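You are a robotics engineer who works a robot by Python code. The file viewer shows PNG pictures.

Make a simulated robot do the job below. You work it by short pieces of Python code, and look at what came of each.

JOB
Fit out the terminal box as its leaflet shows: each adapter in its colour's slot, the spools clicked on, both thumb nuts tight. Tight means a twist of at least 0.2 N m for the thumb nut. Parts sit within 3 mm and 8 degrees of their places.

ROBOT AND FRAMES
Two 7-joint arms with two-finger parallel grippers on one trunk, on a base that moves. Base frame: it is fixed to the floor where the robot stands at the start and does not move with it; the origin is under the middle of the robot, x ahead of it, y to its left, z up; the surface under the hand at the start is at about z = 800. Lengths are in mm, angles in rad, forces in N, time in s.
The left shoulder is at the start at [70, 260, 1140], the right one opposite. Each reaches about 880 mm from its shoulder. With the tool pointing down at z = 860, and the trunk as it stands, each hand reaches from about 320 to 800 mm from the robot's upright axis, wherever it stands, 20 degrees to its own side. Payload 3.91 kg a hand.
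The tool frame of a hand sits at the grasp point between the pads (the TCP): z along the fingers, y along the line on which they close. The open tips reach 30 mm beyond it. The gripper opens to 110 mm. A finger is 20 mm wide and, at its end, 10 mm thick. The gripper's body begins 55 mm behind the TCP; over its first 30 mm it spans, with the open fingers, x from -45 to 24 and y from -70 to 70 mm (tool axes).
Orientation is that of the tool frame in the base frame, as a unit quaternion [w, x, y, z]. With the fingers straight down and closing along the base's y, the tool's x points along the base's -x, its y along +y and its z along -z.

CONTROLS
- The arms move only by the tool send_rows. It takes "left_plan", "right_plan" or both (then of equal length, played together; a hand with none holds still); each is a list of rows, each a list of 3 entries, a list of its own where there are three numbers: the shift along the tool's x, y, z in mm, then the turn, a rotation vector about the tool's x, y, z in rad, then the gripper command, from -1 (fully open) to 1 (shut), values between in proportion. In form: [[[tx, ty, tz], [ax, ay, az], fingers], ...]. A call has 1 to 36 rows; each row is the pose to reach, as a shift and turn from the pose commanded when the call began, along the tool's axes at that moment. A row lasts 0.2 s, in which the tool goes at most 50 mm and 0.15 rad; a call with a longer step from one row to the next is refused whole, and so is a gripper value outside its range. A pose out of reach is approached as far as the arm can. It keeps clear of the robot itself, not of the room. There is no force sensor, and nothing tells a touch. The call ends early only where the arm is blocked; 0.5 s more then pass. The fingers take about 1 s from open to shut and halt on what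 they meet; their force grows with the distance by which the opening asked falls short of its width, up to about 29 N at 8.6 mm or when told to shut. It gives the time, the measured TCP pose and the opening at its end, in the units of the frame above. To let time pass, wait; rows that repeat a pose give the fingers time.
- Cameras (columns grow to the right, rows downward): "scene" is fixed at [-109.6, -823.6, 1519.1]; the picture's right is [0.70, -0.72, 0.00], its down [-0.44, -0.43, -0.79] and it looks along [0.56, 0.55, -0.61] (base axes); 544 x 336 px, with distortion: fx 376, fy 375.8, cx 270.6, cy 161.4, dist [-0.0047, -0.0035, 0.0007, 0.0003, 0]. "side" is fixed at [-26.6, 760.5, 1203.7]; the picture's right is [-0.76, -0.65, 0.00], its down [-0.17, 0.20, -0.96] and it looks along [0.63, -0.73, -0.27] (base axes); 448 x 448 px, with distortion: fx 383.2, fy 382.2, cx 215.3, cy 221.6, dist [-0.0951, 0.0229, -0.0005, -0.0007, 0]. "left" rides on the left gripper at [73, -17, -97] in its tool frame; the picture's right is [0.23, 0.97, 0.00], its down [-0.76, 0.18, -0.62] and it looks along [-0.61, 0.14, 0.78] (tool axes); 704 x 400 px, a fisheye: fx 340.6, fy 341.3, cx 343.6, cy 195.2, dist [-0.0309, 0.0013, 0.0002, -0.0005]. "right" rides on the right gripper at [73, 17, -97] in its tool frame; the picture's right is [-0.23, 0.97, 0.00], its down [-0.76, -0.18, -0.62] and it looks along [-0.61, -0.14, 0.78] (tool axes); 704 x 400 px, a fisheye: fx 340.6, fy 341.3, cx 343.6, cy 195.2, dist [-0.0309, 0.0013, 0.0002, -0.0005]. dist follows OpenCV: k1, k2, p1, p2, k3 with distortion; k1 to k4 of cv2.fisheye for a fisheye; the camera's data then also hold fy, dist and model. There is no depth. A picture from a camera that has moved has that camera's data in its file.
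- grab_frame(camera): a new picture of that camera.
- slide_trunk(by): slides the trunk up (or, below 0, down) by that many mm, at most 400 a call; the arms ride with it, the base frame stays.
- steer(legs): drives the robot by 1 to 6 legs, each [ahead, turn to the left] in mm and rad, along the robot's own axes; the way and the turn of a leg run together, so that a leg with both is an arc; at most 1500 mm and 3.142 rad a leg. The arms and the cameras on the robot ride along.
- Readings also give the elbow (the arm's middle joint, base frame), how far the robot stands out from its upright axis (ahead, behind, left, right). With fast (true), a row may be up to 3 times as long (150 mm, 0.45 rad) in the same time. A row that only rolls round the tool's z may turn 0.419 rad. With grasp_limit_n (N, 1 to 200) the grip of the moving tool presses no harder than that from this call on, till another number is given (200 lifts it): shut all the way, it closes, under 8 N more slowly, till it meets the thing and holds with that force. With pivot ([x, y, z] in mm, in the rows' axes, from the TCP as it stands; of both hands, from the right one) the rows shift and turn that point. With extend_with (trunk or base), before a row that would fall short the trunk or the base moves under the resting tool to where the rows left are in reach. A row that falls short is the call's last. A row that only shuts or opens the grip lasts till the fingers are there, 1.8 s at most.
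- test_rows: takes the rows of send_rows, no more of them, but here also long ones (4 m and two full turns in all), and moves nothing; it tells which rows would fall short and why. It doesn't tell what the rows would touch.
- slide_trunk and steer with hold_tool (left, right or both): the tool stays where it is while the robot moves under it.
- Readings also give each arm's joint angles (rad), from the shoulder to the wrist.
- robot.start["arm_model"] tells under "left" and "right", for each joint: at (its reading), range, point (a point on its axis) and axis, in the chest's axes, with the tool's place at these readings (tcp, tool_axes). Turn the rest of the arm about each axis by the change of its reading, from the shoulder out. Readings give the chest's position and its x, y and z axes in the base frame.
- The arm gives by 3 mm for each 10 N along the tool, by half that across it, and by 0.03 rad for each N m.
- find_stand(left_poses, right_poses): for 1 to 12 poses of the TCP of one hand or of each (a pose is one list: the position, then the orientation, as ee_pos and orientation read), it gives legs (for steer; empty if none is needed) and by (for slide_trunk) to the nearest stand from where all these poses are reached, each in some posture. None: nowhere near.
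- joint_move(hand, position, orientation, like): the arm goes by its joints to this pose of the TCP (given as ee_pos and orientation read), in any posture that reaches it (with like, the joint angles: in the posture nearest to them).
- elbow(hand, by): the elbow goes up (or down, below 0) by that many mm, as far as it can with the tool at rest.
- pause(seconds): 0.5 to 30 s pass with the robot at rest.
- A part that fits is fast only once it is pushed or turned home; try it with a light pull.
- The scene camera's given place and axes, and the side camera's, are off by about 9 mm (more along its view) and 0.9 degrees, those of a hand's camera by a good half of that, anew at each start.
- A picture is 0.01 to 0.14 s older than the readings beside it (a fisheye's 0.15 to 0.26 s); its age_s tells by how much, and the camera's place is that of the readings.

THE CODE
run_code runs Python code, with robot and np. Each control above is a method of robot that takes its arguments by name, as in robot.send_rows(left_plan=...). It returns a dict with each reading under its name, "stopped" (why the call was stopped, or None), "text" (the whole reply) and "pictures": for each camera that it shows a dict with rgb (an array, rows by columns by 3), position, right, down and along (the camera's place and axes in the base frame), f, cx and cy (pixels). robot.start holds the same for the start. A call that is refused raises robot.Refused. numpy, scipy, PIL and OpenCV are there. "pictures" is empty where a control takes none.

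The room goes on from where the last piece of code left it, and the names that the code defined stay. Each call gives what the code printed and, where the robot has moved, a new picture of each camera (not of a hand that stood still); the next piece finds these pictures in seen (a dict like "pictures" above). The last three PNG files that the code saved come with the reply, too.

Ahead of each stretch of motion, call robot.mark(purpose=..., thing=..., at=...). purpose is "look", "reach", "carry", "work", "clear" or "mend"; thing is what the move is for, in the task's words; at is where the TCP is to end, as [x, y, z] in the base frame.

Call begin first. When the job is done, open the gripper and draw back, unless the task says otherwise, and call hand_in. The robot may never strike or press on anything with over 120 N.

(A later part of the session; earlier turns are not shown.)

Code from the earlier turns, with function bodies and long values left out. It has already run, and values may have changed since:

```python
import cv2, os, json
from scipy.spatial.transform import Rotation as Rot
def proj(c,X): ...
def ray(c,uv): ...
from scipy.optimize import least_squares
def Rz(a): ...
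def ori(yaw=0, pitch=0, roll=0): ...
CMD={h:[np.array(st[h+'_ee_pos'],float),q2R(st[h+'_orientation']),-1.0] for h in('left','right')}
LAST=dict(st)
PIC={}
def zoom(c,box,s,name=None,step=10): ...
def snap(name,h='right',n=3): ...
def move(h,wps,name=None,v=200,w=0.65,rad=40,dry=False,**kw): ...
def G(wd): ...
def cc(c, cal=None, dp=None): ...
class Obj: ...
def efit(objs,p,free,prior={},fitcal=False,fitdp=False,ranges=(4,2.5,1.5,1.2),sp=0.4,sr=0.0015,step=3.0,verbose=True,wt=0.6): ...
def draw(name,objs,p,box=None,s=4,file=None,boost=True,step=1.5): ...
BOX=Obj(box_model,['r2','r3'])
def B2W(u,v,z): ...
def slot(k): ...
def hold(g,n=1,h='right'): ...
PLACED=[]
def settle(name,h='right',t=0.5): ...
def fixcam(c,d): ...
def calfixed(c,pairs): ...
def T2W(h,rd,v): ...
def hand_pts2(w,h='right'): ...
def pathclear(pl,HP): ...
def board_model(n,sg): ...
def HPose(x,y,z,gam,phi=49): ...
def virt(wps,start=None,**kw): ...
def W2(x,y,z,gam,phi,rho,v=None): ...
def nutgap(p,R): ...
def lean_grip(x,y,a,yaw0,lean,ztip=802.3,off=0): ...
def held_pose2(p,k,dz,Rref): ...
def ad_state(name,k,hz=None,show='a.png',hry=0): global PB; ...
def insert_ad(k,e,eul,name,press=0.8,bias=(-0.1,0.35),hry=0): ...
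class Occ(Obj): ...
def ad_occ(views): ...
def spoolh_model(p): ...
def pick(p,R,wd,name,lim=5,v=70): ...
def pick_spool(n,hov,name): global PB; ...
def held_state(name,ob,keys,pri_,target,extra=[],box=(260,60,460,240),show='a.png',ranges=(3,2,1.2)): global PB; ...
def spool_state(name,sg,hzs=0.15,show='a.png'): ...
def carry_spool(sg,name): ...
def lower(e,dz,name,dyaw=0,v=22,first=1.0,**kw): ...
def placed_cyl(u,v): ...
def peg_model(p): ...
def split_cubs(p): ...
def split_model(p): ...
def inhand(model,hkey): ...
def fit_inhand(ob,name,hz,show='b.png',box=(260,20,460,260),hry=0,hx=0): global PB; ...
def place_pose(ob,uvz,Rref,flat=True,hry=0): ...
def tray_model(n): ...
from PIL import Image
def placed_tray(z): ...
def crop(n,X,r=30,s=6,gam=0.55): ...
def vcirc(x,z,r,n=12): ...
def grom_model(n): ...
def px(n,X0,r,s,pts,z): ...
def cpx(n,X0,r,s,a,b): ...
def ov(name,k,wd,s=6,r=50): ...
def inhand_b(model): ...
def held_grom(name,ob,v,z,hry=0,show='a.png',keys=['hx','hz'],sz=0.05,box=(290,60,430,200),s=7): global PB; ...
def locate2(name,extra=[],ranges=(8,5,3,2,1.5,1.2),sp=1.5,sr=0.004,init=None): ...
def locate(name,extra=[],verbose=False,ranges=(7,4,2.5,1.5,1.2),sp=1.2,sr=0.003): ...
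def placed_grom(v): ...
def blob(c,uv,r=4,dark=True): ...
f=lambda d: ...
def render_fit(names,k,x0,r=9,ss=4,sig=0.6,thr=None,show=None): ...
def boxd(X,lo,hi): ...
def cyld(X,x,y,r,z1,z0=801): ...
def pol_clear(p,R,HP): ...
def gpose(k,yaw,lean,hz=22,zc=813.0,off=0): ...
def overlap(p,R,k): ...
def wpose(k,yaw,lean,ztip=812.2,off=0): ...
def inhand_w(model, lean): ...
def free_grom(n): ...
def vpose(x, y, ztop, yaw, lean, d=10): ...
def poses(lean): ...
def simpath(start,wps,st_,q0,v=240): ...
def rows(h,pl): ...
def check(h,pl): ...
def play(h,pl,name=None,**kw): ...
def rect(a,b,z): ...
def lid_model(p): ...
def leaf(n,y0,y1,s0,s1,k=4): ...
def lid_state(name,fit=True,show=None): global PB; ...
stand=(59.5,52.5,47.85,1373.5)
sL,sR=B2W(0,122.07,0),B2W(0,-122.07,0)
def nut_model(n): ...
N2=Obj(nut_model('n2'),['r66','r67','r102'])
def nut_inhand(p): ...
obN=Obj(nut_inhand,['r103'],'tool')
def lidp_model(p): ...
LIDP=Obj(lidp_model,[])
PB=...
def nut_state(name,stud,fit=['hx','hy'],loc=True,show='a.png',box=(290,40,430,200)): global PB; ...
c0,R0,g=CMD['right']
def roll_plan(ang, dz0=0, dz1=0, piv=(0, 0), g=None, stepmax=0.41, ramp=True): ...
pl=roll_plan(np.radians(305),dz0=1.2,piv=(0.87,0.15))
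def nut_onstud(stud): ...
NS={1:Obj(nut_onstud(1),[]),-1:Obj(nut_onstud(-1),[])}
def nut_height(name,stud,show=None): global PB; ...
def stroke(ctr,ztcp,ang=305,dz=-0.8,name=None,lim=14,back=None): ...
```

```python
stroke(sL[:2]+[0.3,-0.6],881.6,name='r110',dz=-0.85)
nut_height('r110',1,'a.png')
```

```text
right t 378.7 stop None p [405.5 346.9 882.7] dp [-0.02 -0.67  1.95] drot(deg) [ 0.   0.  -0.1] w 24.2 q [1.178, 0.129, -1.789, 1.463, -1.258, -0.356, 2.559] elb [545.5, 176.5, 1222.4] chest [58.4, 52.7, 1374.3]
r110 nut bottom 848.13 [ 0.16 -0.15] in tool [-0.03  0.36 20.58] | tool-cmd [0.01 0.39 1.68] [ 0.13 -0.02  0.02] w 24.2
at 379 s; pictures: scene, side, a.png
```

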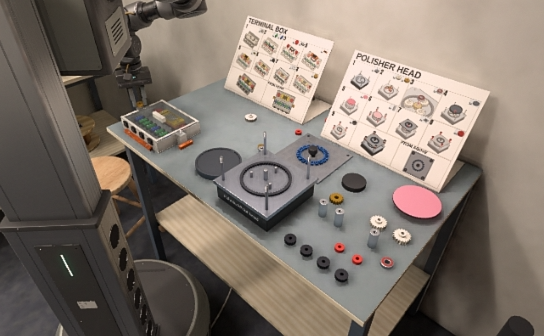

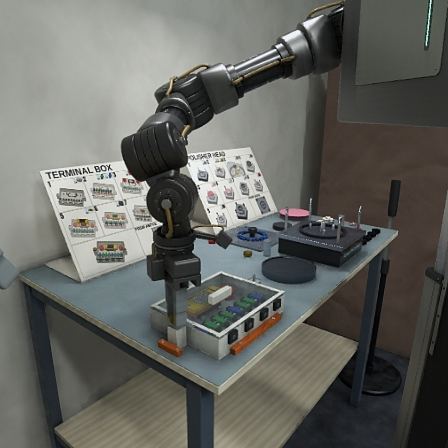

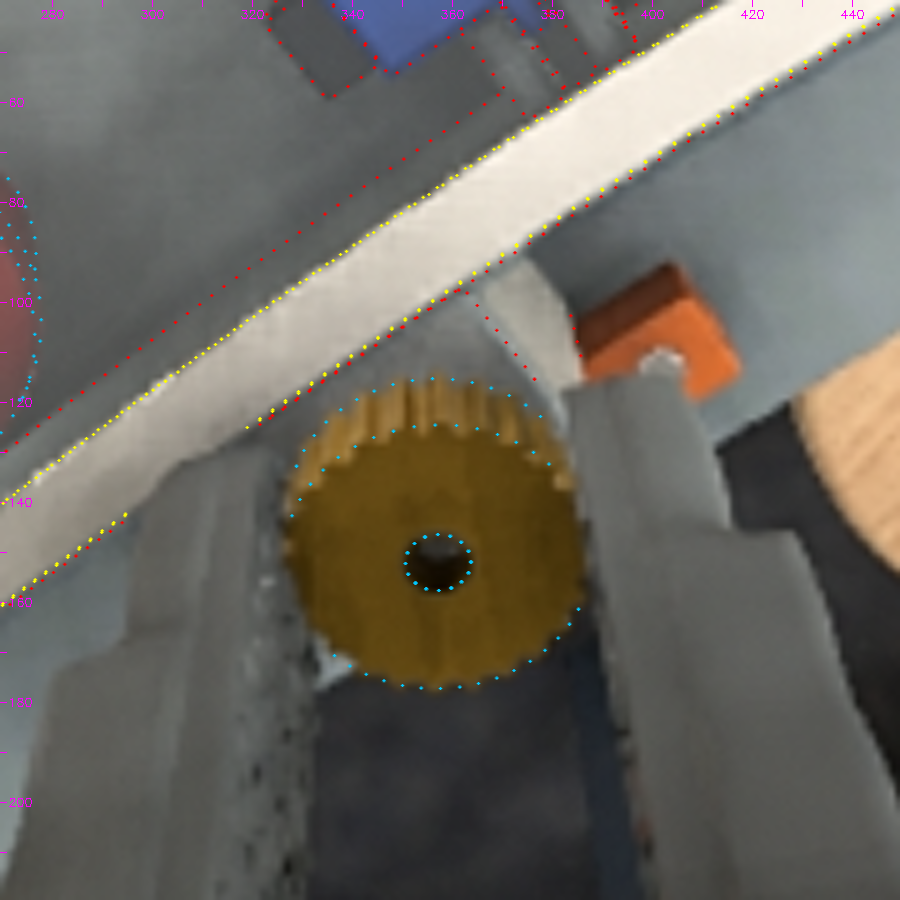

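```python
stroke(sL[:2]+[0.3,-0.6],880.8,name='r111',dz=-0.6)
nut_height('r111',1,'a.png')
```

```text
right t 387.1 stop None p [405.1 347.7 880.4] dp [-0.42  0.13  0.2 ] drot(deg) [-0.06  0.1   0.16] w 24.3 q [1.148, 0.133, -1.738, 1.445, -1.293, -0.386, 2.529] elb [542.5, 171.9, 1215.5] chest [58.5, 52.8, 1374.5]
r111 nut bottom 847.53 [ 0.14 -0.12] in tool [ 0.38  0.38 19.79] | tool-cmd [0.2  0.79 0.85] [ 0.05 -0.01  0.33] w 24.3
at 388 s; pictures: scene, side, a.png
```

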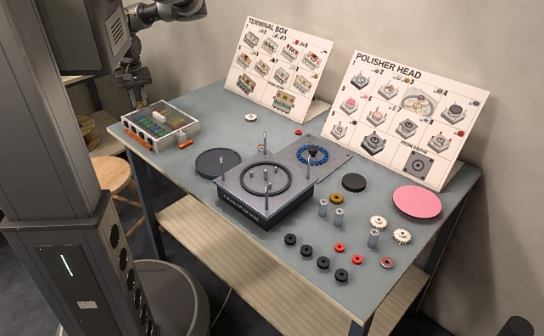

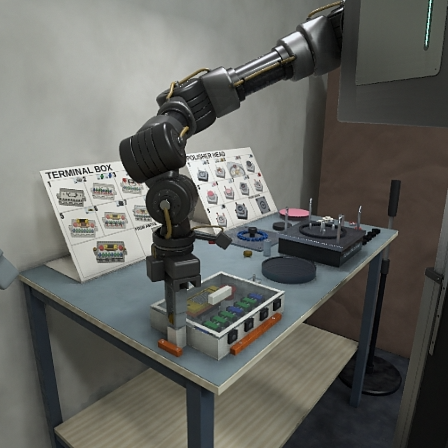

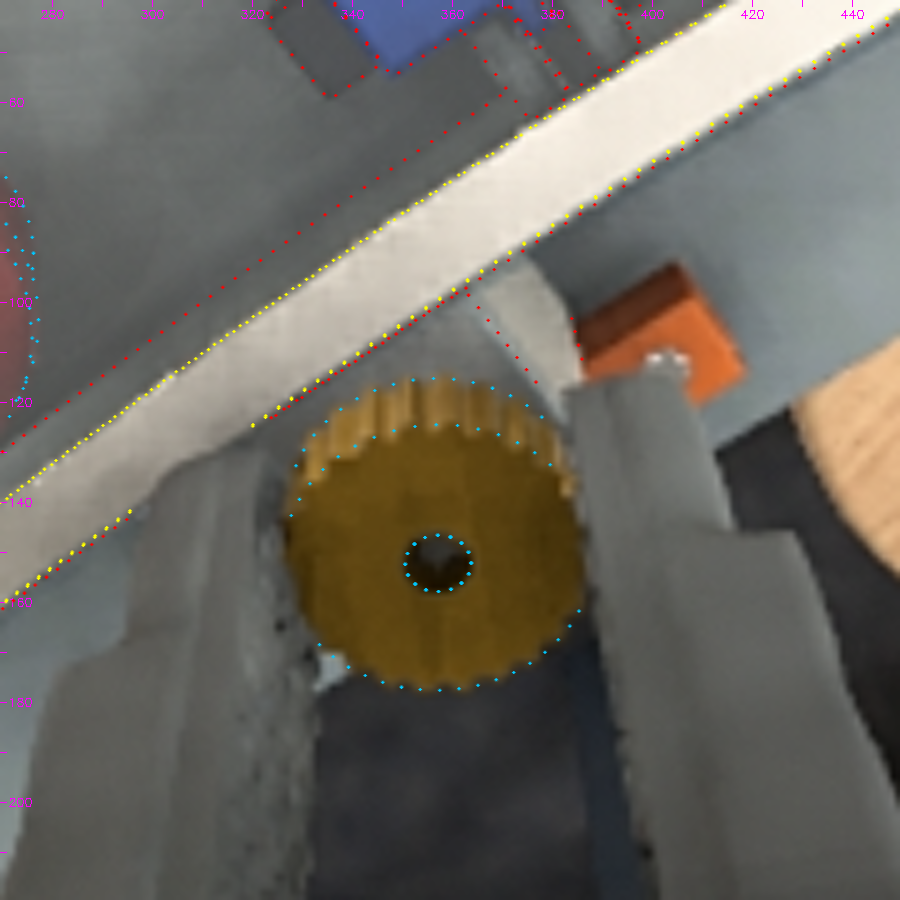

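```python
def gray(n): return PIC[n]['rgb'].astype(np.float32).mean(2)
def twist(na,nb,show=None):
    # turn (deg, about base z) and shift of the hand from picture na to nb against the room; and of the box against the room
    ca=cc(PIC[na]); A=gray(na); B=gray(nb)
    hp=lambda g: np.clip(128+60*(g-cv2.GaussianBlur(g,(0,0),6))/(cv2.GaussianBlur(g,(0,0),6)+15)*2.5,0,255).astype(np.uint8)
    A8,B8=hp(A),hp(B); yy,xx=np.mgrid[:400,:704]; uv=np.c_[xx.ravel(),yy.ravel()].astype(float)
    m=(np.hypot(xx-352,yy-200)<335)&(yy>8)&(yy<392)
    hand=np.zeros((400,704),np.uint8); cv2.fillPoly(hand,[np.array([(95,400),(105,335),(128,268),(228,250),(252,170),(280,118),(325,100),(400,100),(432,118),(460,170),(492,215),(608,198),(650,280),(690,400)])],1); m&=hand==0
    P=cv2.goodFeaturesToTrack(A8,500,0.01,6,mask=m.astype(np.uint8),blockSize=7)
    Q,st_,er=cv2.calcOpticalFlowPyrLK(A8,B8,P,None,winSize=(15,15),maxLevel=2,criteria=(3,40,0.003)); P2,s2_,_=cv2.calcOpticalFlowPyrLK(B8,A8,Q,None,winSize=(15,15),maxLevel=2,criteria=(3,40,0.003))
    ok=(st_[:,0]==1)&(np.linalg.norm(P2-P,axis=2)[:,0]<0.15); P=P[ok,0].astype(float); Q=Q[ok,0].astype(float)
    o=np.asarray(ca['position']); d=ray(ca,P); d/=np.linalg.norm(d,axis=1,keepdims=True); at=lambda z: o+d*((z-o[2])/np.minimum(d[:,2],-1e-3))[:,None]
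    Z=Rz(PB['byaw']); inb=lambda X,mg: (np.abs((X-B2W(0,0,0))@Z)[:,:2]<np.array([92+mg,112+mg])).all(1)
    isbox=inb(at(847),0); nearbox=inb(at(847),14)|inb(at(801),6); T=at(803); ont=(T[:,0]>285)&(T[:,0]<960)&(T[:,1]<392)&(T[:,1]>-680)
    X=np.where(isbox[:,None],at(835),np.where(ont[:,None],T,o+d*750)); wd=~nearbox
    def f(x,sel,piv):
        R=Rot.from_rotvec(x[3:]).as_matrix(); return (proj(ca,(X[sel]-piv-x[:3])@R+piv)-Q[sel]).ravel()
    sw=least_squares(lambda x:np.r_[f(x,wd,ca['tp']),x[:3]*0.05],np.zeros(6),loss='soft_l1',f_scale=0.12); x=sw.x
    sd=np.sqrt(np.diag(np.linalg.pinv(sw.jac.T@sw.jac)))*0.12
    Rw=Rot.from_rotvec(x[3:]).as_matrix(); ctr=B2W(0,0,835)
    g_=lambda y:(proj(ca,((X[isbox]-ctr)@Rz(y[2]).T+ctr+[y[0],y[1],0]-ca['tp']-x[:3])@Rw+ca['tp'])-Q[isbox]).ravel()
    sb=least_squares(g_,np.zeros(3),loss='soft_l1',f_scale=0.12) if isbox.sum()>4 else None
    dc=Rot.from_matrix(PIC[nb]['cmd'][1]@PIC[na]['cmd'][1].T).as_rotvec()
    print(na,nb,'hand shift',x[:3].round(2),'turn',np.degrees(x[3:]).round(3),'+-',np.degrees(sd[5]).round(3),'cmd turn',np.degrees(dc[2]).round(2),'| box',sb.x.round(2) if sb else None,'| n',wd.sum(),isbox.sum(),'res',np.median(np.abs(f(x,wd,ca['tp']))).round(2))
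    if show:
        im=PIC[na]['rgb'].copy()
        for p,w,b in zip(P,wd,isbox): cv2.circle(im,tuple(p.round().astype(int)),2,(255,0,0) if w else (0,255,0) if b else (0,0,255),-1)
        Image.fromarray(im).save(show)
    return np.degrees(x[5])
twist('r108','r109');twist('r109','r110');twist('r110','r111','a.png');
```

```text
r108 r109 hand shift [-0.87  0.15 -0.71] turn [0.22 0.01 0.06] +- 0.007 cmd turn 0.0 | box [-0.99  0.   -0.02] | n 81 72 res 0.15
r109 r110 hand shift [ 0.54 -0.17  0.39] turn [-0.12  0.09 -0.31] +- 0.006 cmd turn 0.0 | box [ 0.19 -0.16 -0.17] | n 69 74 res 0.12
r110 r111 hand shift [-0.26  0.66 -1.46] turn [-0.06 -0.07  0.2 ] +- 0.007 cmd turn 0.0 | box [-0.34  0.39  0.03] | n 77 80 res 0.14
at 388 s; pictures: a.png
```

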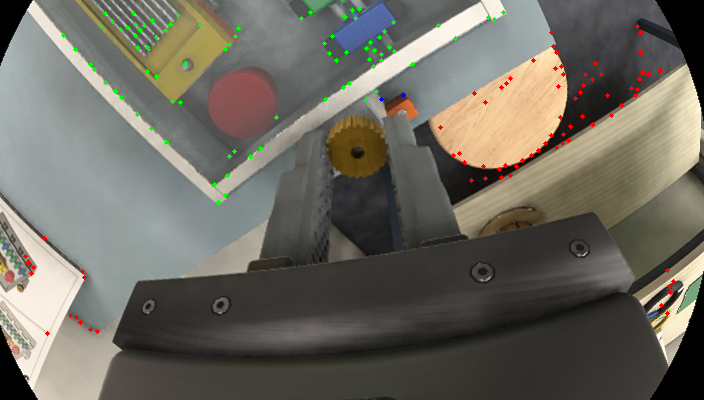

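```python
def open_look(name,wd=32):
    play('right',hold(G(wd),1)); return settle(name)
def stroke2(ctr,ztcp,ang=305,dz=-0.8,name=None,lim=14,back=None):
    # fingers already open
    c0,R0,go=CMD['right']; a=np.radians(ang); b=np.radians(ang if back is None else back); keepc=CMD['right']; p1=np.array([ctr[0],ctr[1],ztcp])
    rb=roll_plan(-b); n=len(rb); pl=[(p+(p1-c0)*(i+1)/n,R,g) for i,(p,R,g) in enumerate(rb)]
    pl+=[(p1,rb[-1][1],go),(p1,rb[-1][1],1.0)]
    CMD['right']=[p1,rb[-1][1],1.0]; pl+=roll_plan(a,dz1=dz); CMD['right']=keepc
    t=check('right',pl)
    if 'every row is in reach' not in t: print(t); return
    play('right',pl,grasp_limit_n=lim); return settle(name)
open_look('r112'); sb=twist('r111','r112')
if sb>-0.3:
    stroke2(sL[:2]+[0.1,-0.6],880.2,name='r113',dz=-0.3)
    nut_height('r113',1,'a.png'); twist('r112','r113')
```

```text
right t 388.2 stop None p [405.3 348.  880.2] dp [-0.22  0.43  0.  ] drot(deg) [-0.16  0.03  0.16] w 32.1 q [1.148, 0.134, -1.738, 1.445, -1.292, -0.386, 2.527] elb [542.5, 171.9, 1215.5] chest [58.6, 53.0, 1374.5]
r111 r112 hand shift [-0.02  0.1  -0.12] turn [-0.01  0.    0.03] +- 0.006 cmd turn 0.0 | box [-0.06 -0.05  0.02] | n 80 78 res 0.08
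right t 396.4 stop None p [405.1 347.9 879.3] dp [-0.22  0.33 -0.6 ] drot(deg) [-0.06  0.1  -0.1 ] w 22.6 q [1.161, 0.131, -1.766, 1.447, -1.271, -0.368, 2.539] elb [546.9, 174.6, 1218.1] chest [59.8, 51.6, 1375.8]
r113 nut bottom 846.81 [ 0.25 -0.04] in tool [ 0.25  0.43 19.91] | tool-cmd [0.44 0.64 0.55] [0.07 0.14 0.26] w 22.6
r112 r113 hand shift [-0.06 -0.16 -0.36] turn [-0.02  0.14 -0.23] +- 0.006 cmd turn 0.0 | box [-0.31  0.09 -0.15] | n 74 55 res 0.11
at 397 s; pictures: scene, side, a.png
```

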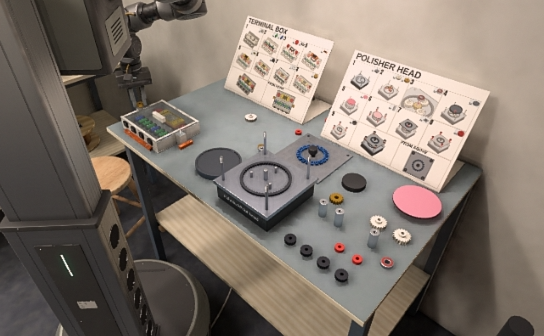

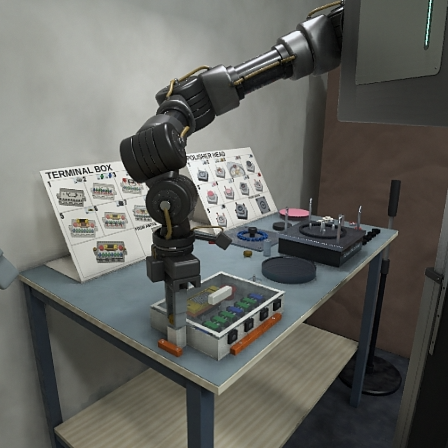

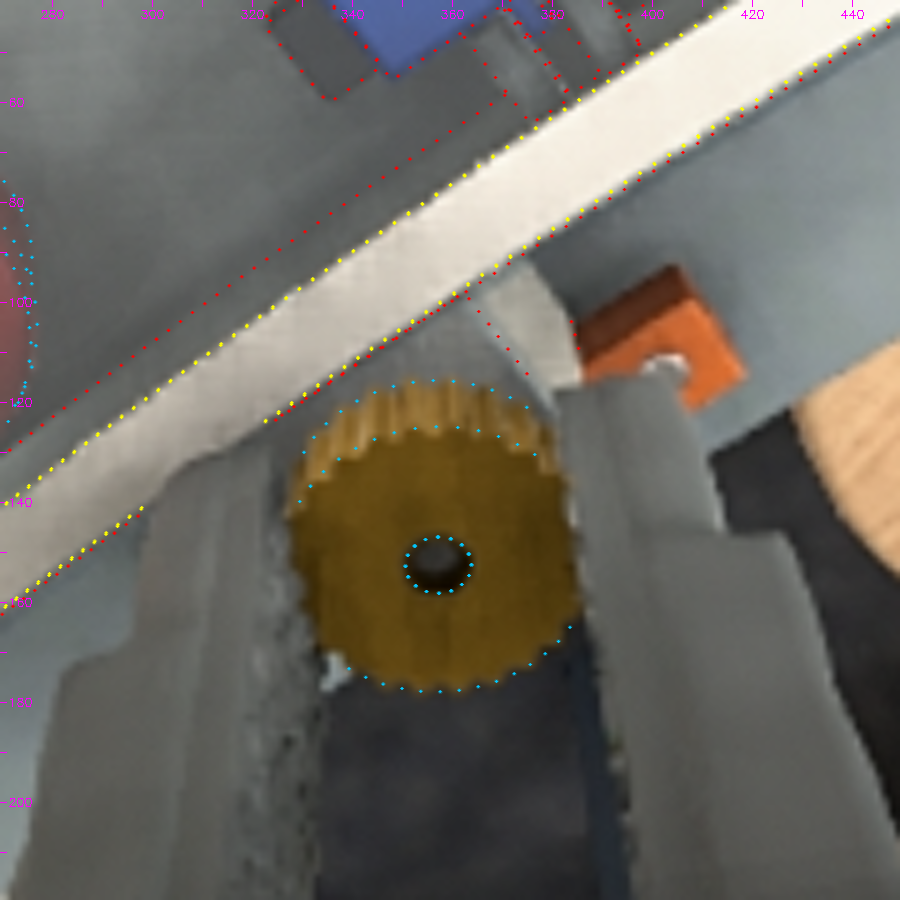

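```python
stroke(sL[:2]+[0.0,-0.6],879.6,name='r114',dz=-0.4)
nut_height('r114',1,'a.png'); twist('r113','r114');
```

```text
right t 404.8 stop None p [406.2 346.7 878.5] dp [ 0.98 -0.87 -0.7 ] drot(deg) [-0.13  0.19 -0.16] w 22.6 q [1.164, 0.129, -1.775, 1.443, -1.262, -0.363, 2.539] elb [542.1, 175.8, 1220.7] chest [59.8, 51.7, 1376.0]
r114 nut bottom 846.87 [ 0.12 -0.02] in tool [-0.11  0.29 19.  ] | tool-cmd [0.24 0.38 0.4 ] [0.   0.05 0.08] w 22.6
r113 r114 hand shift [-0.17 -0.13 -1.1 ] turn [-0.1   0.07 -0.11] +- 0.008 cmd turn 0.0 | box [-0.02  0.1   0.05] | n 63 72 res 0.18
at 405 s; pictures: scene, side, a.png
```

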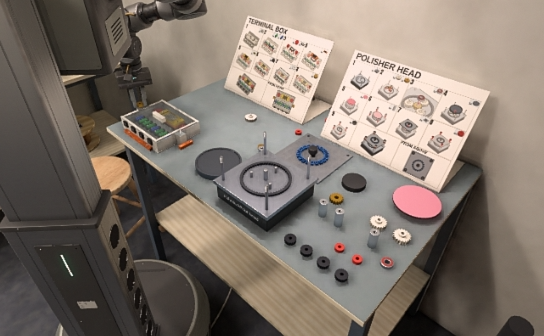

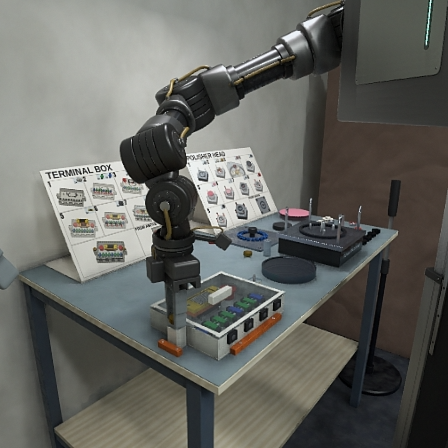

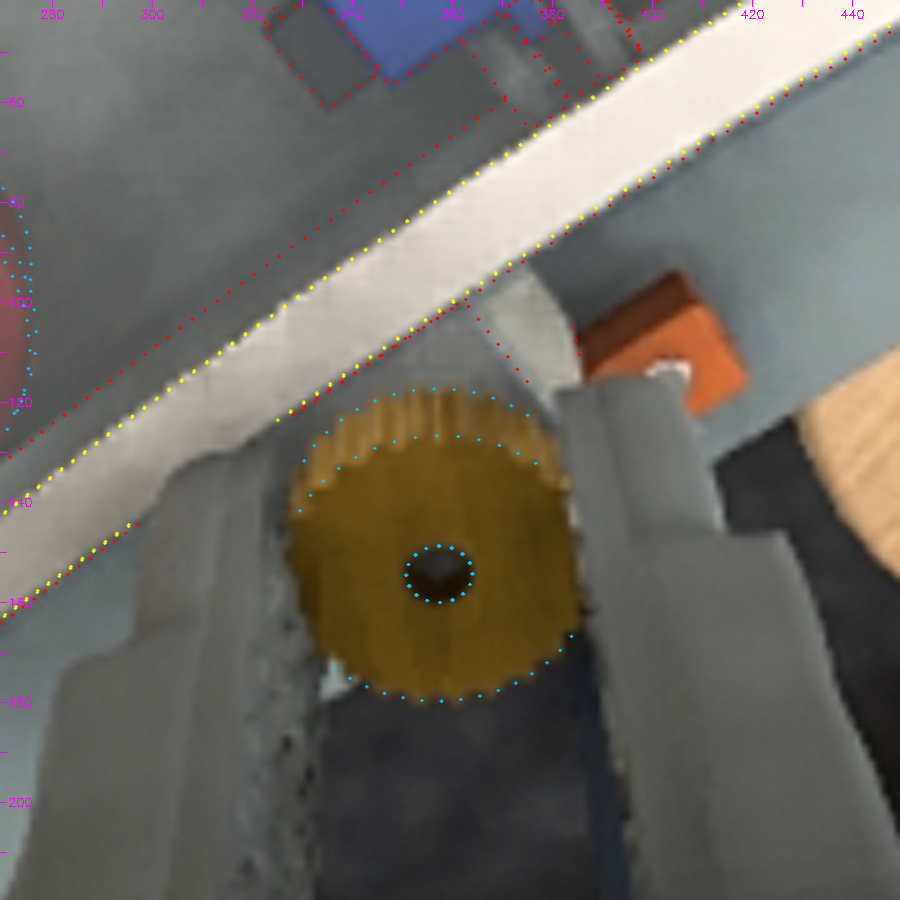

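```python
def ring(name,ctr,r,z,a0=0,a1=360,n=720):
    c=cc(PIC[name]); a=np.radians(np.linspace(a0,a1,n,endpoint=False)); X=np.c_[ctr[0]+r*np.cos(a),ctr[1]+r*np.sin(a),np.full(n,z)]; uv=proj(c,X).astype(np.float32)
    I=PIC[name]['rgb'].astype(np.float32); return a,cv2.remap(I[...,0]-I[...,2]*0.5,uv[None,:,0],uv[None,:,1],cv2.INTER_CUBIC)[0]
a,v=ring('r67',(PB['n2x'],PB['n2y']),12.6,PB['z0']+PB['nh']); F=np.abs(np.fft.rfft(v-v.mean())); print('teeth',np.argsort(-F[10:60])[:3]+10)
def knurl(name,stud,N=24):
    # phase of the teeth (deg, about base z), from the far rim of the top face against the background and from the near rim
    nut_height(name,stud) if NS[stud].views!=[name] else None
    c=cc(PIC[name]); ctr=B2W(PB['nu'],stud*PB['sv']+PB['nv'],0); d=c['position'][:2]-ctr[:2]; ac=np.degrees(np.arctan2(d[1],d[0])); out=[]
    for a0,r,z in((ac+180,12.7,PB['nzb']+PB['nh']),(ac,12.7,PB['nzb']+PB['nb']+0.2),(ac,12.7,PB['nzb']+9.5)):
        a,v=ring(name,ctr,r,z,a0-45,a0+45,180); v=v-cv2.GaussianBlur(v[None],(0,0),20)[0]; s=(v*np.hanning(180)*np.exp(1j*N*a)).sum(); out.append((round(float(np.degrees(np.angle(s))/N%(360/N)),1),int(abs(s))))
    return out
for n in['r109','r110','r111','r112','r113','r114']: print(knurl(n,1))
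```

```text
teeth [24 23 25]
r109 nut bottom 848.8 [ 0.22 -0.05] in tool [ 0.28  0.36 18.93] | tool-cmd [0.11 0.68 0.27] [ 0.12 -0.08  0.24] w 23.4
[(14.2, 624), (13.8, 566), (0.4, 81)]
r110 nut bottom 848.13 [ 0.16 -0.15] in tool [-0.03  0.36 20.57] | tool-cmd [0.02 0.39 1.69] [ 0.13 -0.01  0.02] w 24.2
[(9.1, 619), (9.0, 570), (12.2, 217)]
r111 nut bottom 847.53 [ 0.14 -0.13] in tool [ 0.38  0.38 19.79] | tool-cmd [0.2  0.78 0.85] [ 0.05 -0.01  0.33] w 24.3
[(5.6, 682), (6.8, 510), (9.8, 353)]
r112 nut bottom 847.42 [ 0.14 -0.11] in tool [ 0.58  0.35 19.68] | tool-cmd [0.24 1.   0.64] [-0.01 -0.02  0.38] w 32.1
[(5.6, 789), (6.2, 552), (8.9, 183)]
r113 nut bottom 846.81 [ 0.25 -0.04] in tool [ 0.25  0.43 19.91] | tool-cmd [0.44 0.64 0.56] [0.07 0.14 0.26] w 22.6
[(3.8, 642), (4.1, 608), (2.5, 69)]
r114 nut bottom 846.87 [ 0.12 -0.02] in tool [-0.11  0.29 19.  ] | tool-cmd [0.24 0.38 0.4 ] [0.   0.05 0.08] w 22.6
[(2.3, 662), (2.7, 403), (4.3, 30)]
at 405 s; pictures: none, as the robot has not moved
```

```python
c0,R0,g=CMD['right']
pl=[(c0,R0,1.0),(c0,R0,1.0)]+roll_plan(np.radians(7),stepmax=0.07)
play('right',pl,grasp_limit_n=200); snap('r115a',n=1); print(PIC['r115a'].get('age_s'))
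settle('r115')
twist('r114','r115a'); twist('r115a','r115'); print(knurl('r115',1), LAST['right_joint angles'])
```

```text
right t 406.6 stop None p [406.4 346.8 878.6] dp [ 1.18 -0.77 -0.6 ] drot(deg) [-0.21  0.14  0.67] w 22.2 q [1.152, 0.133, -1.754, 1.443, -1.279, -0.379, 2.641] elb [543.2, 172.3, 1214.7] chest [59.8, 54.4, 1374.3]
0.177
r114 r115a hand shift [ 1.07 -2.04 -0.94] turn [ 0.24 -0.1  -5.62] +- 0.107 cmd turn -7.0 | box [ 0.84 -2.16  0.07] | n 16 21 res 0.48
r115a r115 hand shift [ 0.37 -0.19  0.13] turn [ 0.05 -0.   -0.45] +- 0.006 cmd turn 0.0 | box [ 0.36 -0.16 -0.03] | n 94 78 res 0.12
r115 nut bottom 846.82 [ 0.07 -0.01] in tool [ 0.06  0.15 19.15] | tool-cmd [0.19 0.58 0.5 ] [0.01 0.1  0.83] w 22.2
[(14.9, 499), (0.1, 301), (2.3, 81)] [1.152, 0.133, -1.752, 1.443, -1.279, -0.38, 2.648]
at 407 s; pictures: scene, right, side
```

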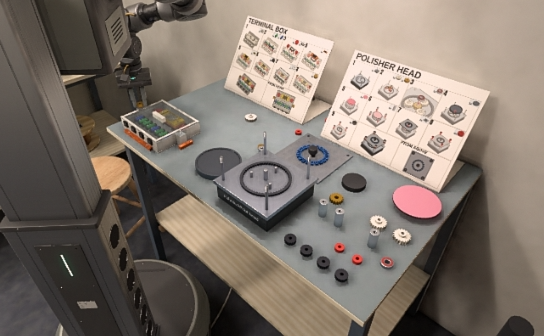

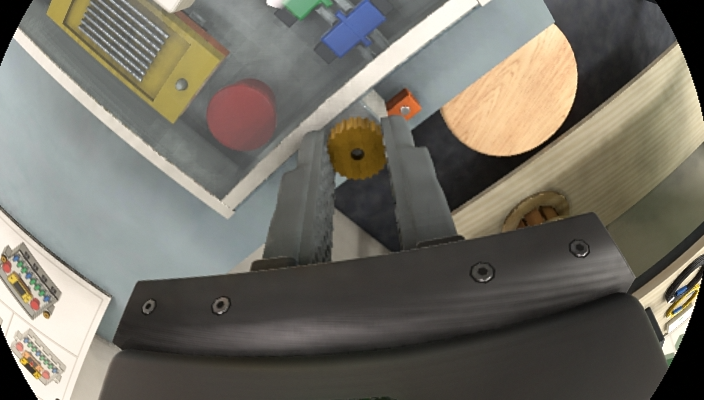

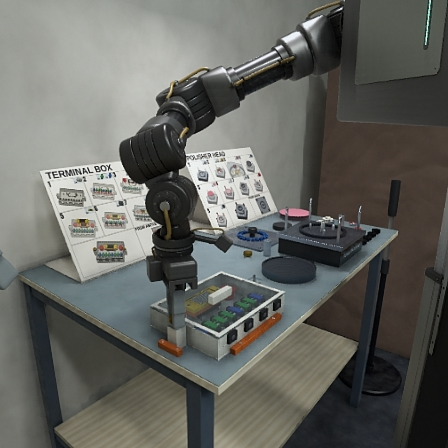

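```python
open_look('r116'); sb=twist('r115','r116'); print('torque',np.radians(-sb)/0.03); print(knurl('r116',1),LAST['right_joint angles'])
snap('d10','side',n=8); zoom(PIC['d10'],(150,295,205,350),14,'a.png');
```

```text
right t 407.9 stop None p [404.9 347.9 879.6] dp [-0.32  0.33  0.4 ] drot(deg) [-0.16  0.04 -0.16] w 32.4 q [1.15, 0.133, -1.751, 1.443, -1.281, -0.382, 2.656] elb [546.0, 170.3, 1217.7] chest [59.5, 53.8, 1375.3]
r115 r116 hand shift [ 0.13 -0.74  0.71] turn [-0.02  0.09 -0.57] +- 0.006 cmd turn 0.0 | box [ 1.05 -0.38  0.1 ] | n 88 76 res 0.17
torque 0.33116857197460997
r116 nut bottom 846.84 [ 0.05 -0.02] in tool [-0.74 -0.37 19.67] | tool-cmd [-0.65  0.12  1.04] [0.04 0.12 0.18] w 32.4
[(15.0, 741), (0.3, 275), (3.8, 156)] [1.15, 0.133, -1.751, 1.443, -1.281, -0.382, 2.656]
at 408 s; pictures: scene, right, side, a.png
```

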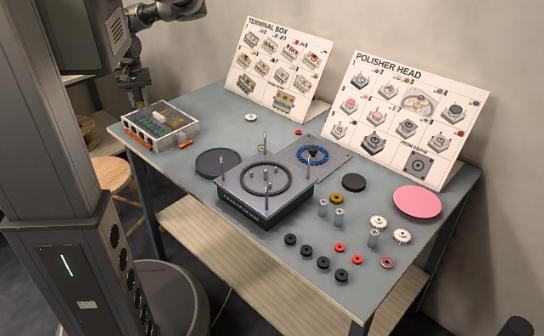

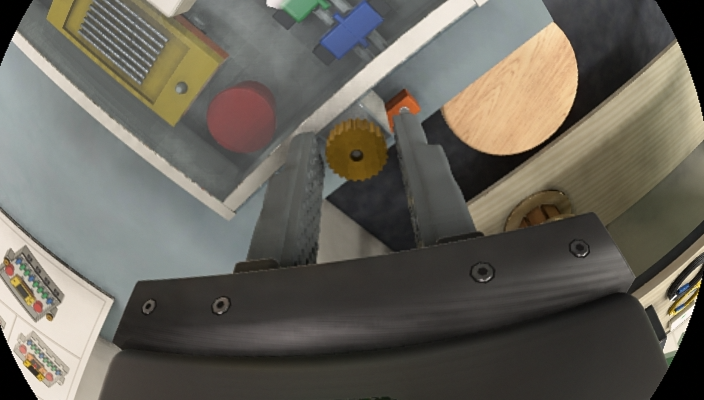

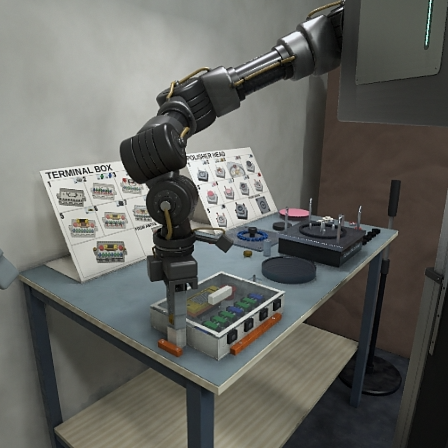

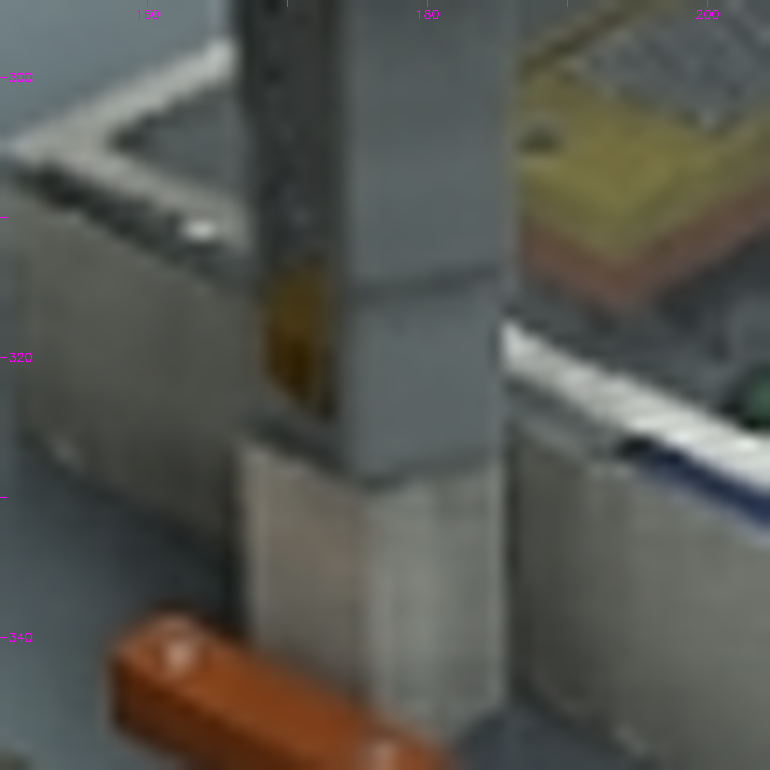

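```python
def fixed_nut(stud,z):
    def m(p):
        o=dict(nut_model('n1')(p)); o.update(R=np.eye(3),t=B2W(0,stud*p['sv'],z)); return o
    return m
PLACED.append(Obj(fixed_nut(1,846.8),[]))
c0,R0,g=CMD['right']; y0=np.degrees(np.arctan2(-R0[1,0],-R0[0,0])); print(y0)
Y2=215; Rn=ori(Y2); tgt=np.array([PB['n2x'],PB['n2y']-0.3,857.5]); g=G(34)
robot.mark(purpose='reach',thing='thumb nut',at=[PB['n2x'],PB['n2y'],834.5])
wps=[(c0+[0,0,42],ori(y0+8),g,130),((490,125,925),ori(135),g),(tgt+[-5,12,50],ori(Y2-8),g),(tgt,Rn,g,120)]
pl,Q=simpath(CMD['right'],wps,stand,LAST['right_joint angles']); print(Q[::3,6].round(2),Q[:,7].max())
if move('right',wps,v=230,w=0.72):
    settle('r117'); N2.views=['r117']
    PB=efit([N2],PB,['n2x','n2y'],ranges=(5,3,2,1.2),step=1)
    c=cc(PIC['r117']); err=c['tp']-CMD['right'][0]; rel=c['tR'].T@(np.array([PB['n2x'],PB['n2y'],PB['z0']+PB['nh']])-c['tp']); print(err,rel)
    draw('r117',[N2],PB,(300,70,420,180),7,'a.png',step=2.5)
```

```text
60.00000000000001
[ 2.66  2.48  2.12  1.66  1.12  0.49 -0.19 -0.8 ] 0.00019568406150963965
right t 413.4 stop None p [ 574.6 -103.6  858.4] dp [1.63 0.75 0.9 ] drot(deg) [0.07 0.14 0.02] w 33.5 q [1.075, 1.354, -2.171, 1.99, -0.545, -0.466, -0.942] elb [627.8, -249.4, 1309.0] chest [58.8, 52.4, 1374.1]
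n2x=573.46(0.05) n2y=-103.73(0.04)
fit [('r117', 323, 0.28)]
[0.97 0.34 0.37] [-0.17 -0.4  43.09]
at 414 s; pictures: scene, right, side, a.png
```

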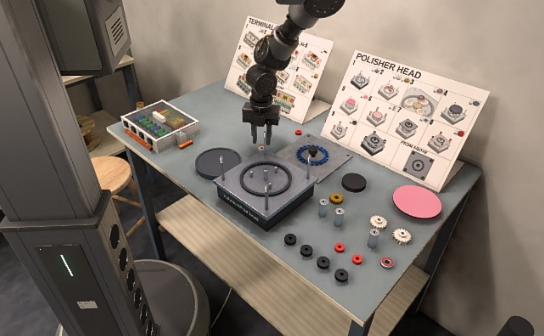

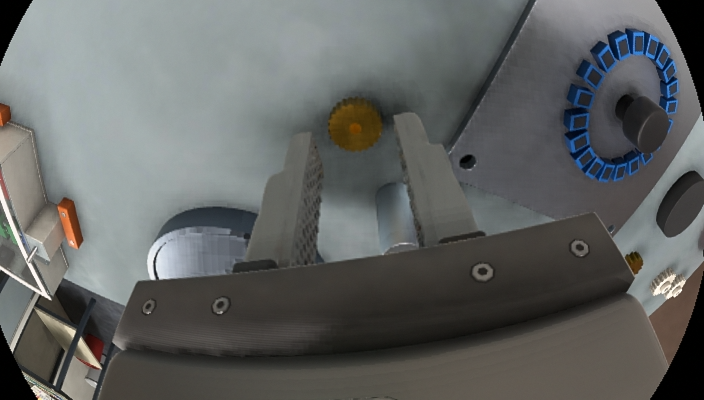

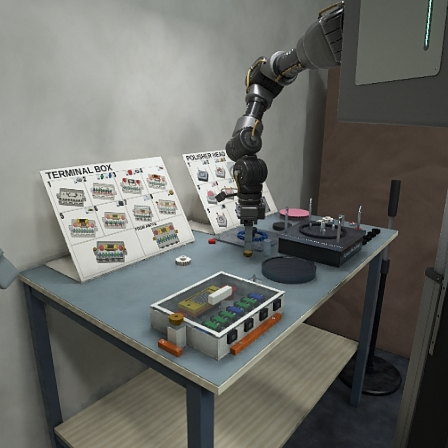

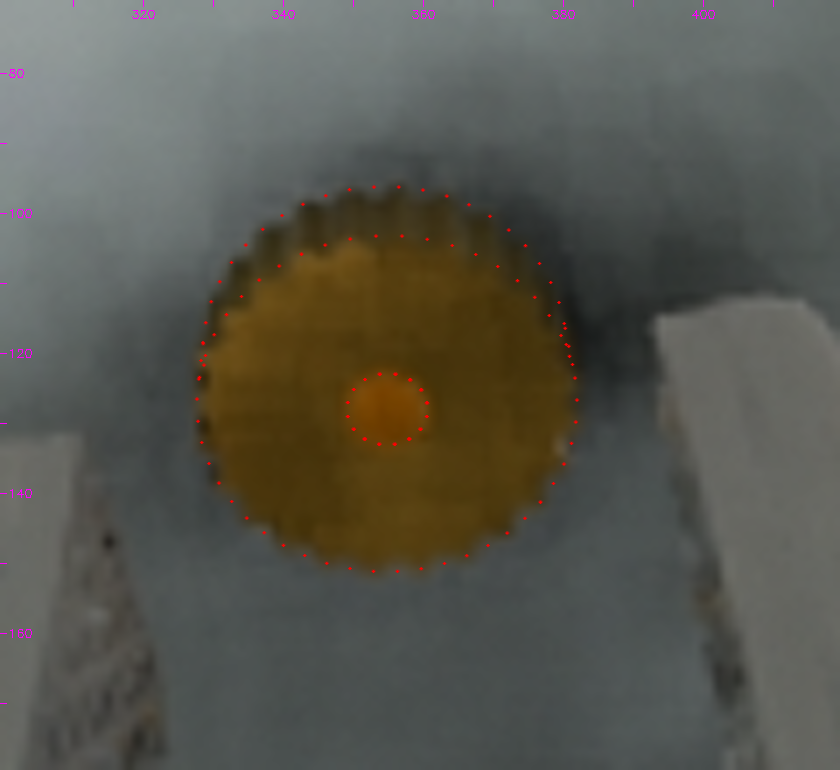

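```python
c0,R0,g=CMD['right']; p=c0+c['tR']@(rel-[0,0.2,20.3]); print(p)
zt=pick(p,R0,0,'r118',lim=14,v=70)
obN.views=['r118']; PB.update(hx=0,hy=0.2,hz=20.1,hrx=0,hry=0,hrz=0); print(zt,zt-PB['z0']-PB['nh'])
q=efit([obN],PB,['hx','hy','hz'],{'hz':(20.1,0.4)},ranges=(3,2,1.2),step=1)
PB['hz']=0.5*(20.3+zt-PB['z0']-PB['nh'])+0.15; PB=efit([obN],PB,['hx','hy'],{},ranges=(3,2,1.2),step=1); print(PB['hz'])
if 22<LAST['right_width']<25 and abs(PB['hx'])<2:
    R=ori(380); p=np.array([sR[0],sR[1],865+PB['nh']])-R@np.array([PB['hx'],PB['hy'],PB['hz']])+[-0.3,-0.5,0]; print(p)
    robot.mark(purpose='carry',thing='thumb nut',at=[float(sR[0]),float(sR[1]),884.])
    c0,R0,g=CMD['right']
    wps=[(c0+[0,0,55],ori(Y2+12),g,130),((500,5,925),ori(297),g),((p[0]+3,p[1]-4,922),ori(372),g),(p,R,g,90)]
    pl,Q=simpath(CMD['right'],wps,stand,LAST['right_joint angles']); print(Q[::2,6].round(2),Q[:,7].max())
    if move('right',wps,v=230,w=0.72):
        settle('r119'); e=nut_state('r119',-1)
```

```text
[ 572.43 -103.93  834.71]
right t 416.1 stop None p [ 571.9 -103.6  835.5] dp [-0.53  0.33  0.79] drot(deg) [ 0.07  0.14 -0.09] w 24.0 q [0.97, 1.307, -2.119, 1.923, -0.487, -0.461, -0.963] elb [629.8, -242.9, 1293.5] chest [59.8, 53.0, 1375.7]
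834.6362638505186 19.853470757197393
hx=-0.22(0.18) hy=-0.00(0.06) hz=20.55(0.29)
fit [('r118', 244, 0.39)]
hx=-0.02(0.05) hy=0.04(0.06)
fit [('r118', 242, 0.4)]
20.226735378598672
[409.74 103.53 898.96]
[-1.03 -1.17 -1.31 -1.43 -1.53 -1.62 -1.72 -1.83 -1.96 -2.09 -2.23 -2.45] 0.0003943182130042105
right t 421.4 stop None p [409.8 103.7 898. ] dp [ 0.06  0.17 -0.96] drot(deg) [-0.13  0.09  0.04] w 24.0 q [1.171, 0.545, -2.075, 2.258, -1.211, -0.705, -2.555] elb [635.5, 43.4, 1229.9] chest [59.8, 53.1, 1376.1]
in hand [-0.12  0.09 20.23] | nut bottom [  1.12   0.19 864.13] tilt [0.1  0.19] | tool-cmd [ 1.4   0.75 -0.87] [-0.19  0.09  0.35]
at 422 s; pictures: scene, right, side, a.png
```

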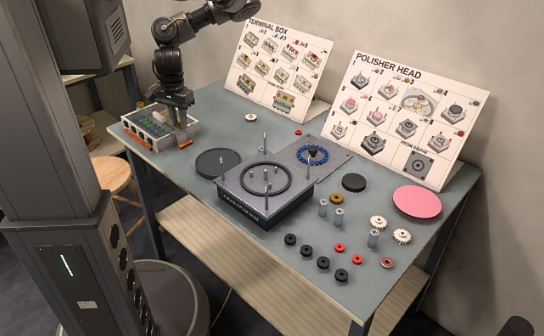

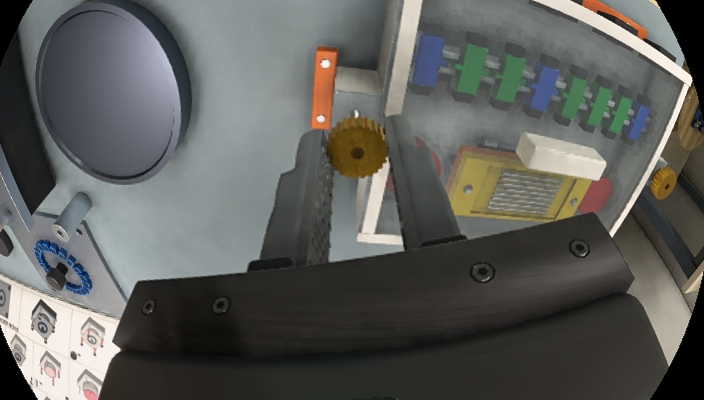

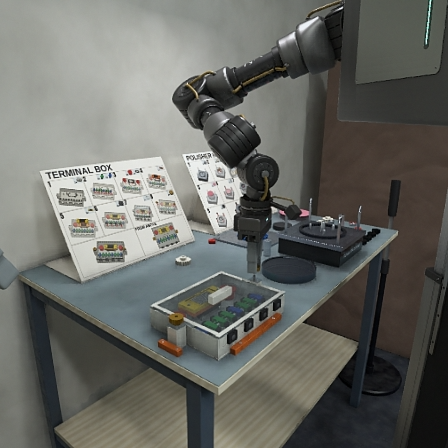

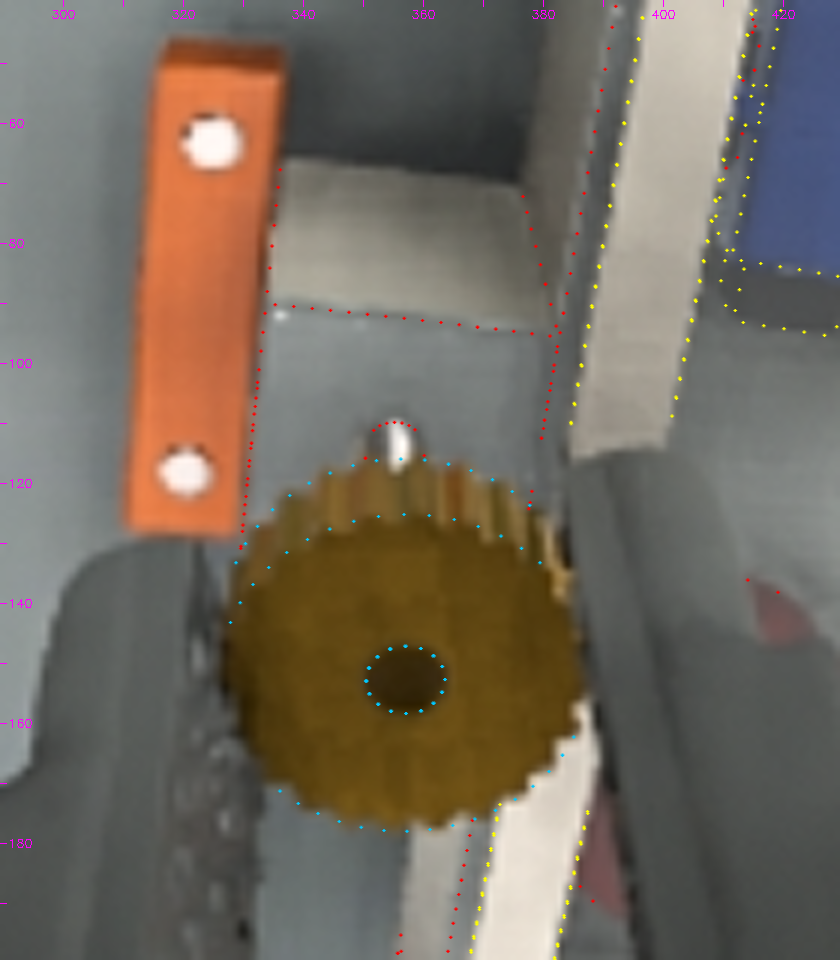

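```python
c0,R0,g=CMD['right']; d=Rz(PB['byaw'])@np.array([-1.1,-0.2,0])
pl=[(c0+d*min(1,(i+1)/1.5)-[0,0,dz],ori(380+min(14,7*(i+1))),g) for i,dz in enumerate((1.5,3.5,6,9,12,14,15.7))]
print(check('right',pl)); play('right',pl); settle('r120')
e=nut_state('r120',-1,show=None); nut_height('r120',-1,'a.png')
```

```text
every row is in reach
right t 423.7 stop None p [408.7 104.6 884.3] dp [0.06 1.29 1.04] drot(deg) [-0.25  0.04 -0.03] w 24.0 q [1.131, 0.555, -2.07, 2.213, -1.175, -0.728, -2.866] elb [628.8, 34.4, 1220.6] chest [59.8, 53.3, 1376.1]
in hand [-0.11  0.09 20.23] | nut bottom [  0.02  -0.18 849.46] tilt [0.11 0.28] | tool-cmd [1.44 0.61 0.16] [-0.28  0.1   0.43]
r120 nut bottom 849.29 [ 0.1  -0.06] in tool [-0.14  0.21 20.39] | tool-cmd [1.44 0.61 0.16] [-0.28  0.1   0.43] w 24.0
at 424 s; pictures: scene, right, side, a.png
```

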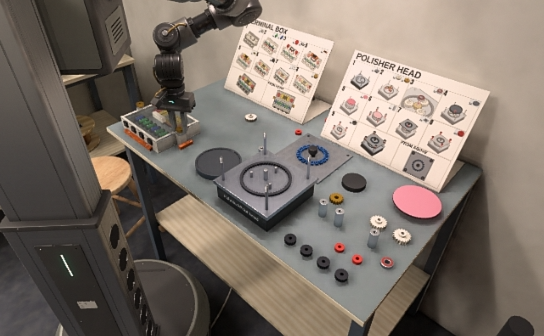

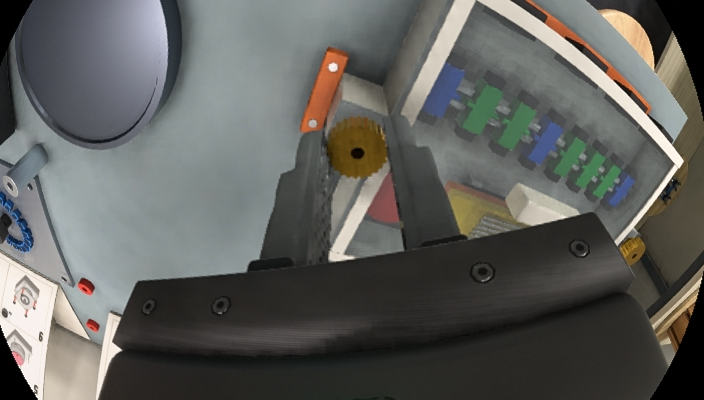

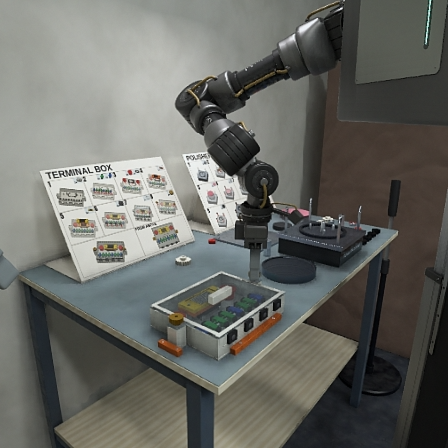

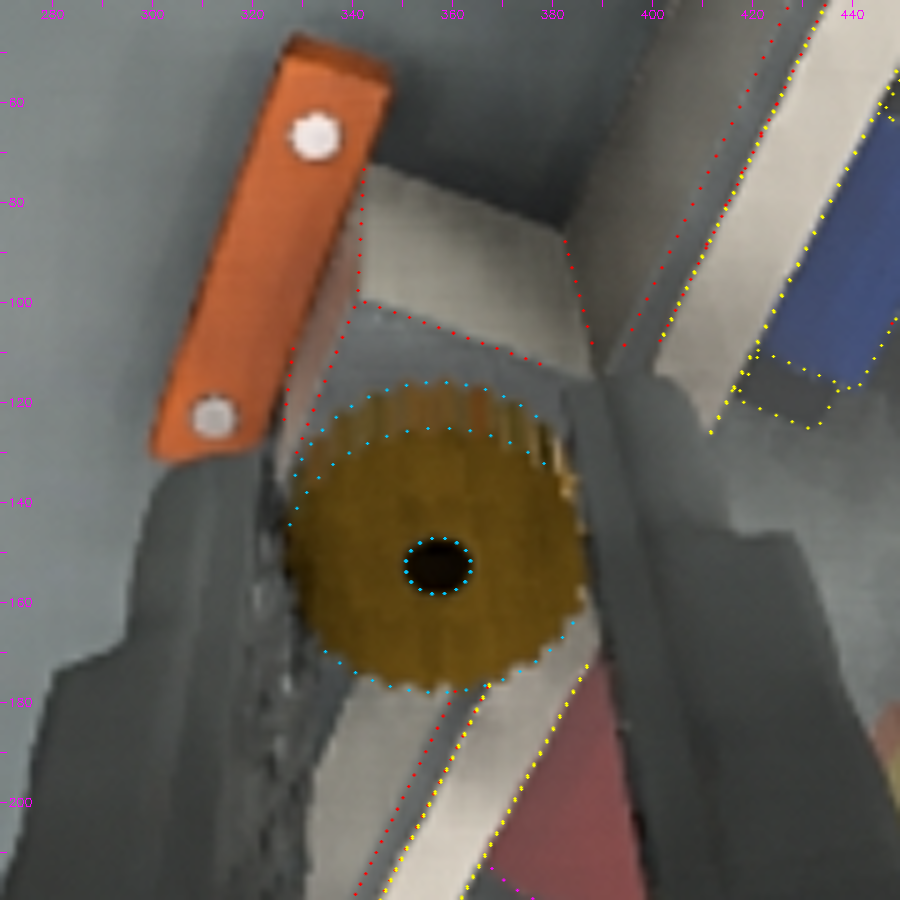

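```python
robot.mark(purpose='work',thing='thumb nut',at=[float(sR[0]),float(sR[1]),880.])
pl=roll_plan(np.radians(318),dz0=-0.8,dz1=-0.4,piv=(-0.1,0.1)); t=check('right',pl); print(len(pl),t)
if 'every row is in reach' in t:
    play('right',pl); settle('r121'); nut_height('r121',-1,'a.png'); print(knurl('r121',-1))
```

```text
15 every row is in reach
right t 427.5 stop None p [408.2 103.7 883.9] dp [-0.54  0.37  1.84] drot(deg) [-0.07  0.09 -0.06] w 23.7 q [1.068, 0.581, -1.965, 2.217, -1.267, -0.735, 2.688] elb [626.3, 15.9, 1200.8] chest [58.7, 52.8, 1372.9]
r121 nut bottom 848.38 [0.12 0.05] in tool [-0.2   0.13 20.52] | tool-cmd [1.4  0.58 0.58] [-0.18  0.03  0.42] w 23.7
[(9.7, 92), (1.1, 316), (13.2, 131)]
at 428 s; pictures: scene, right, side, a.png
```

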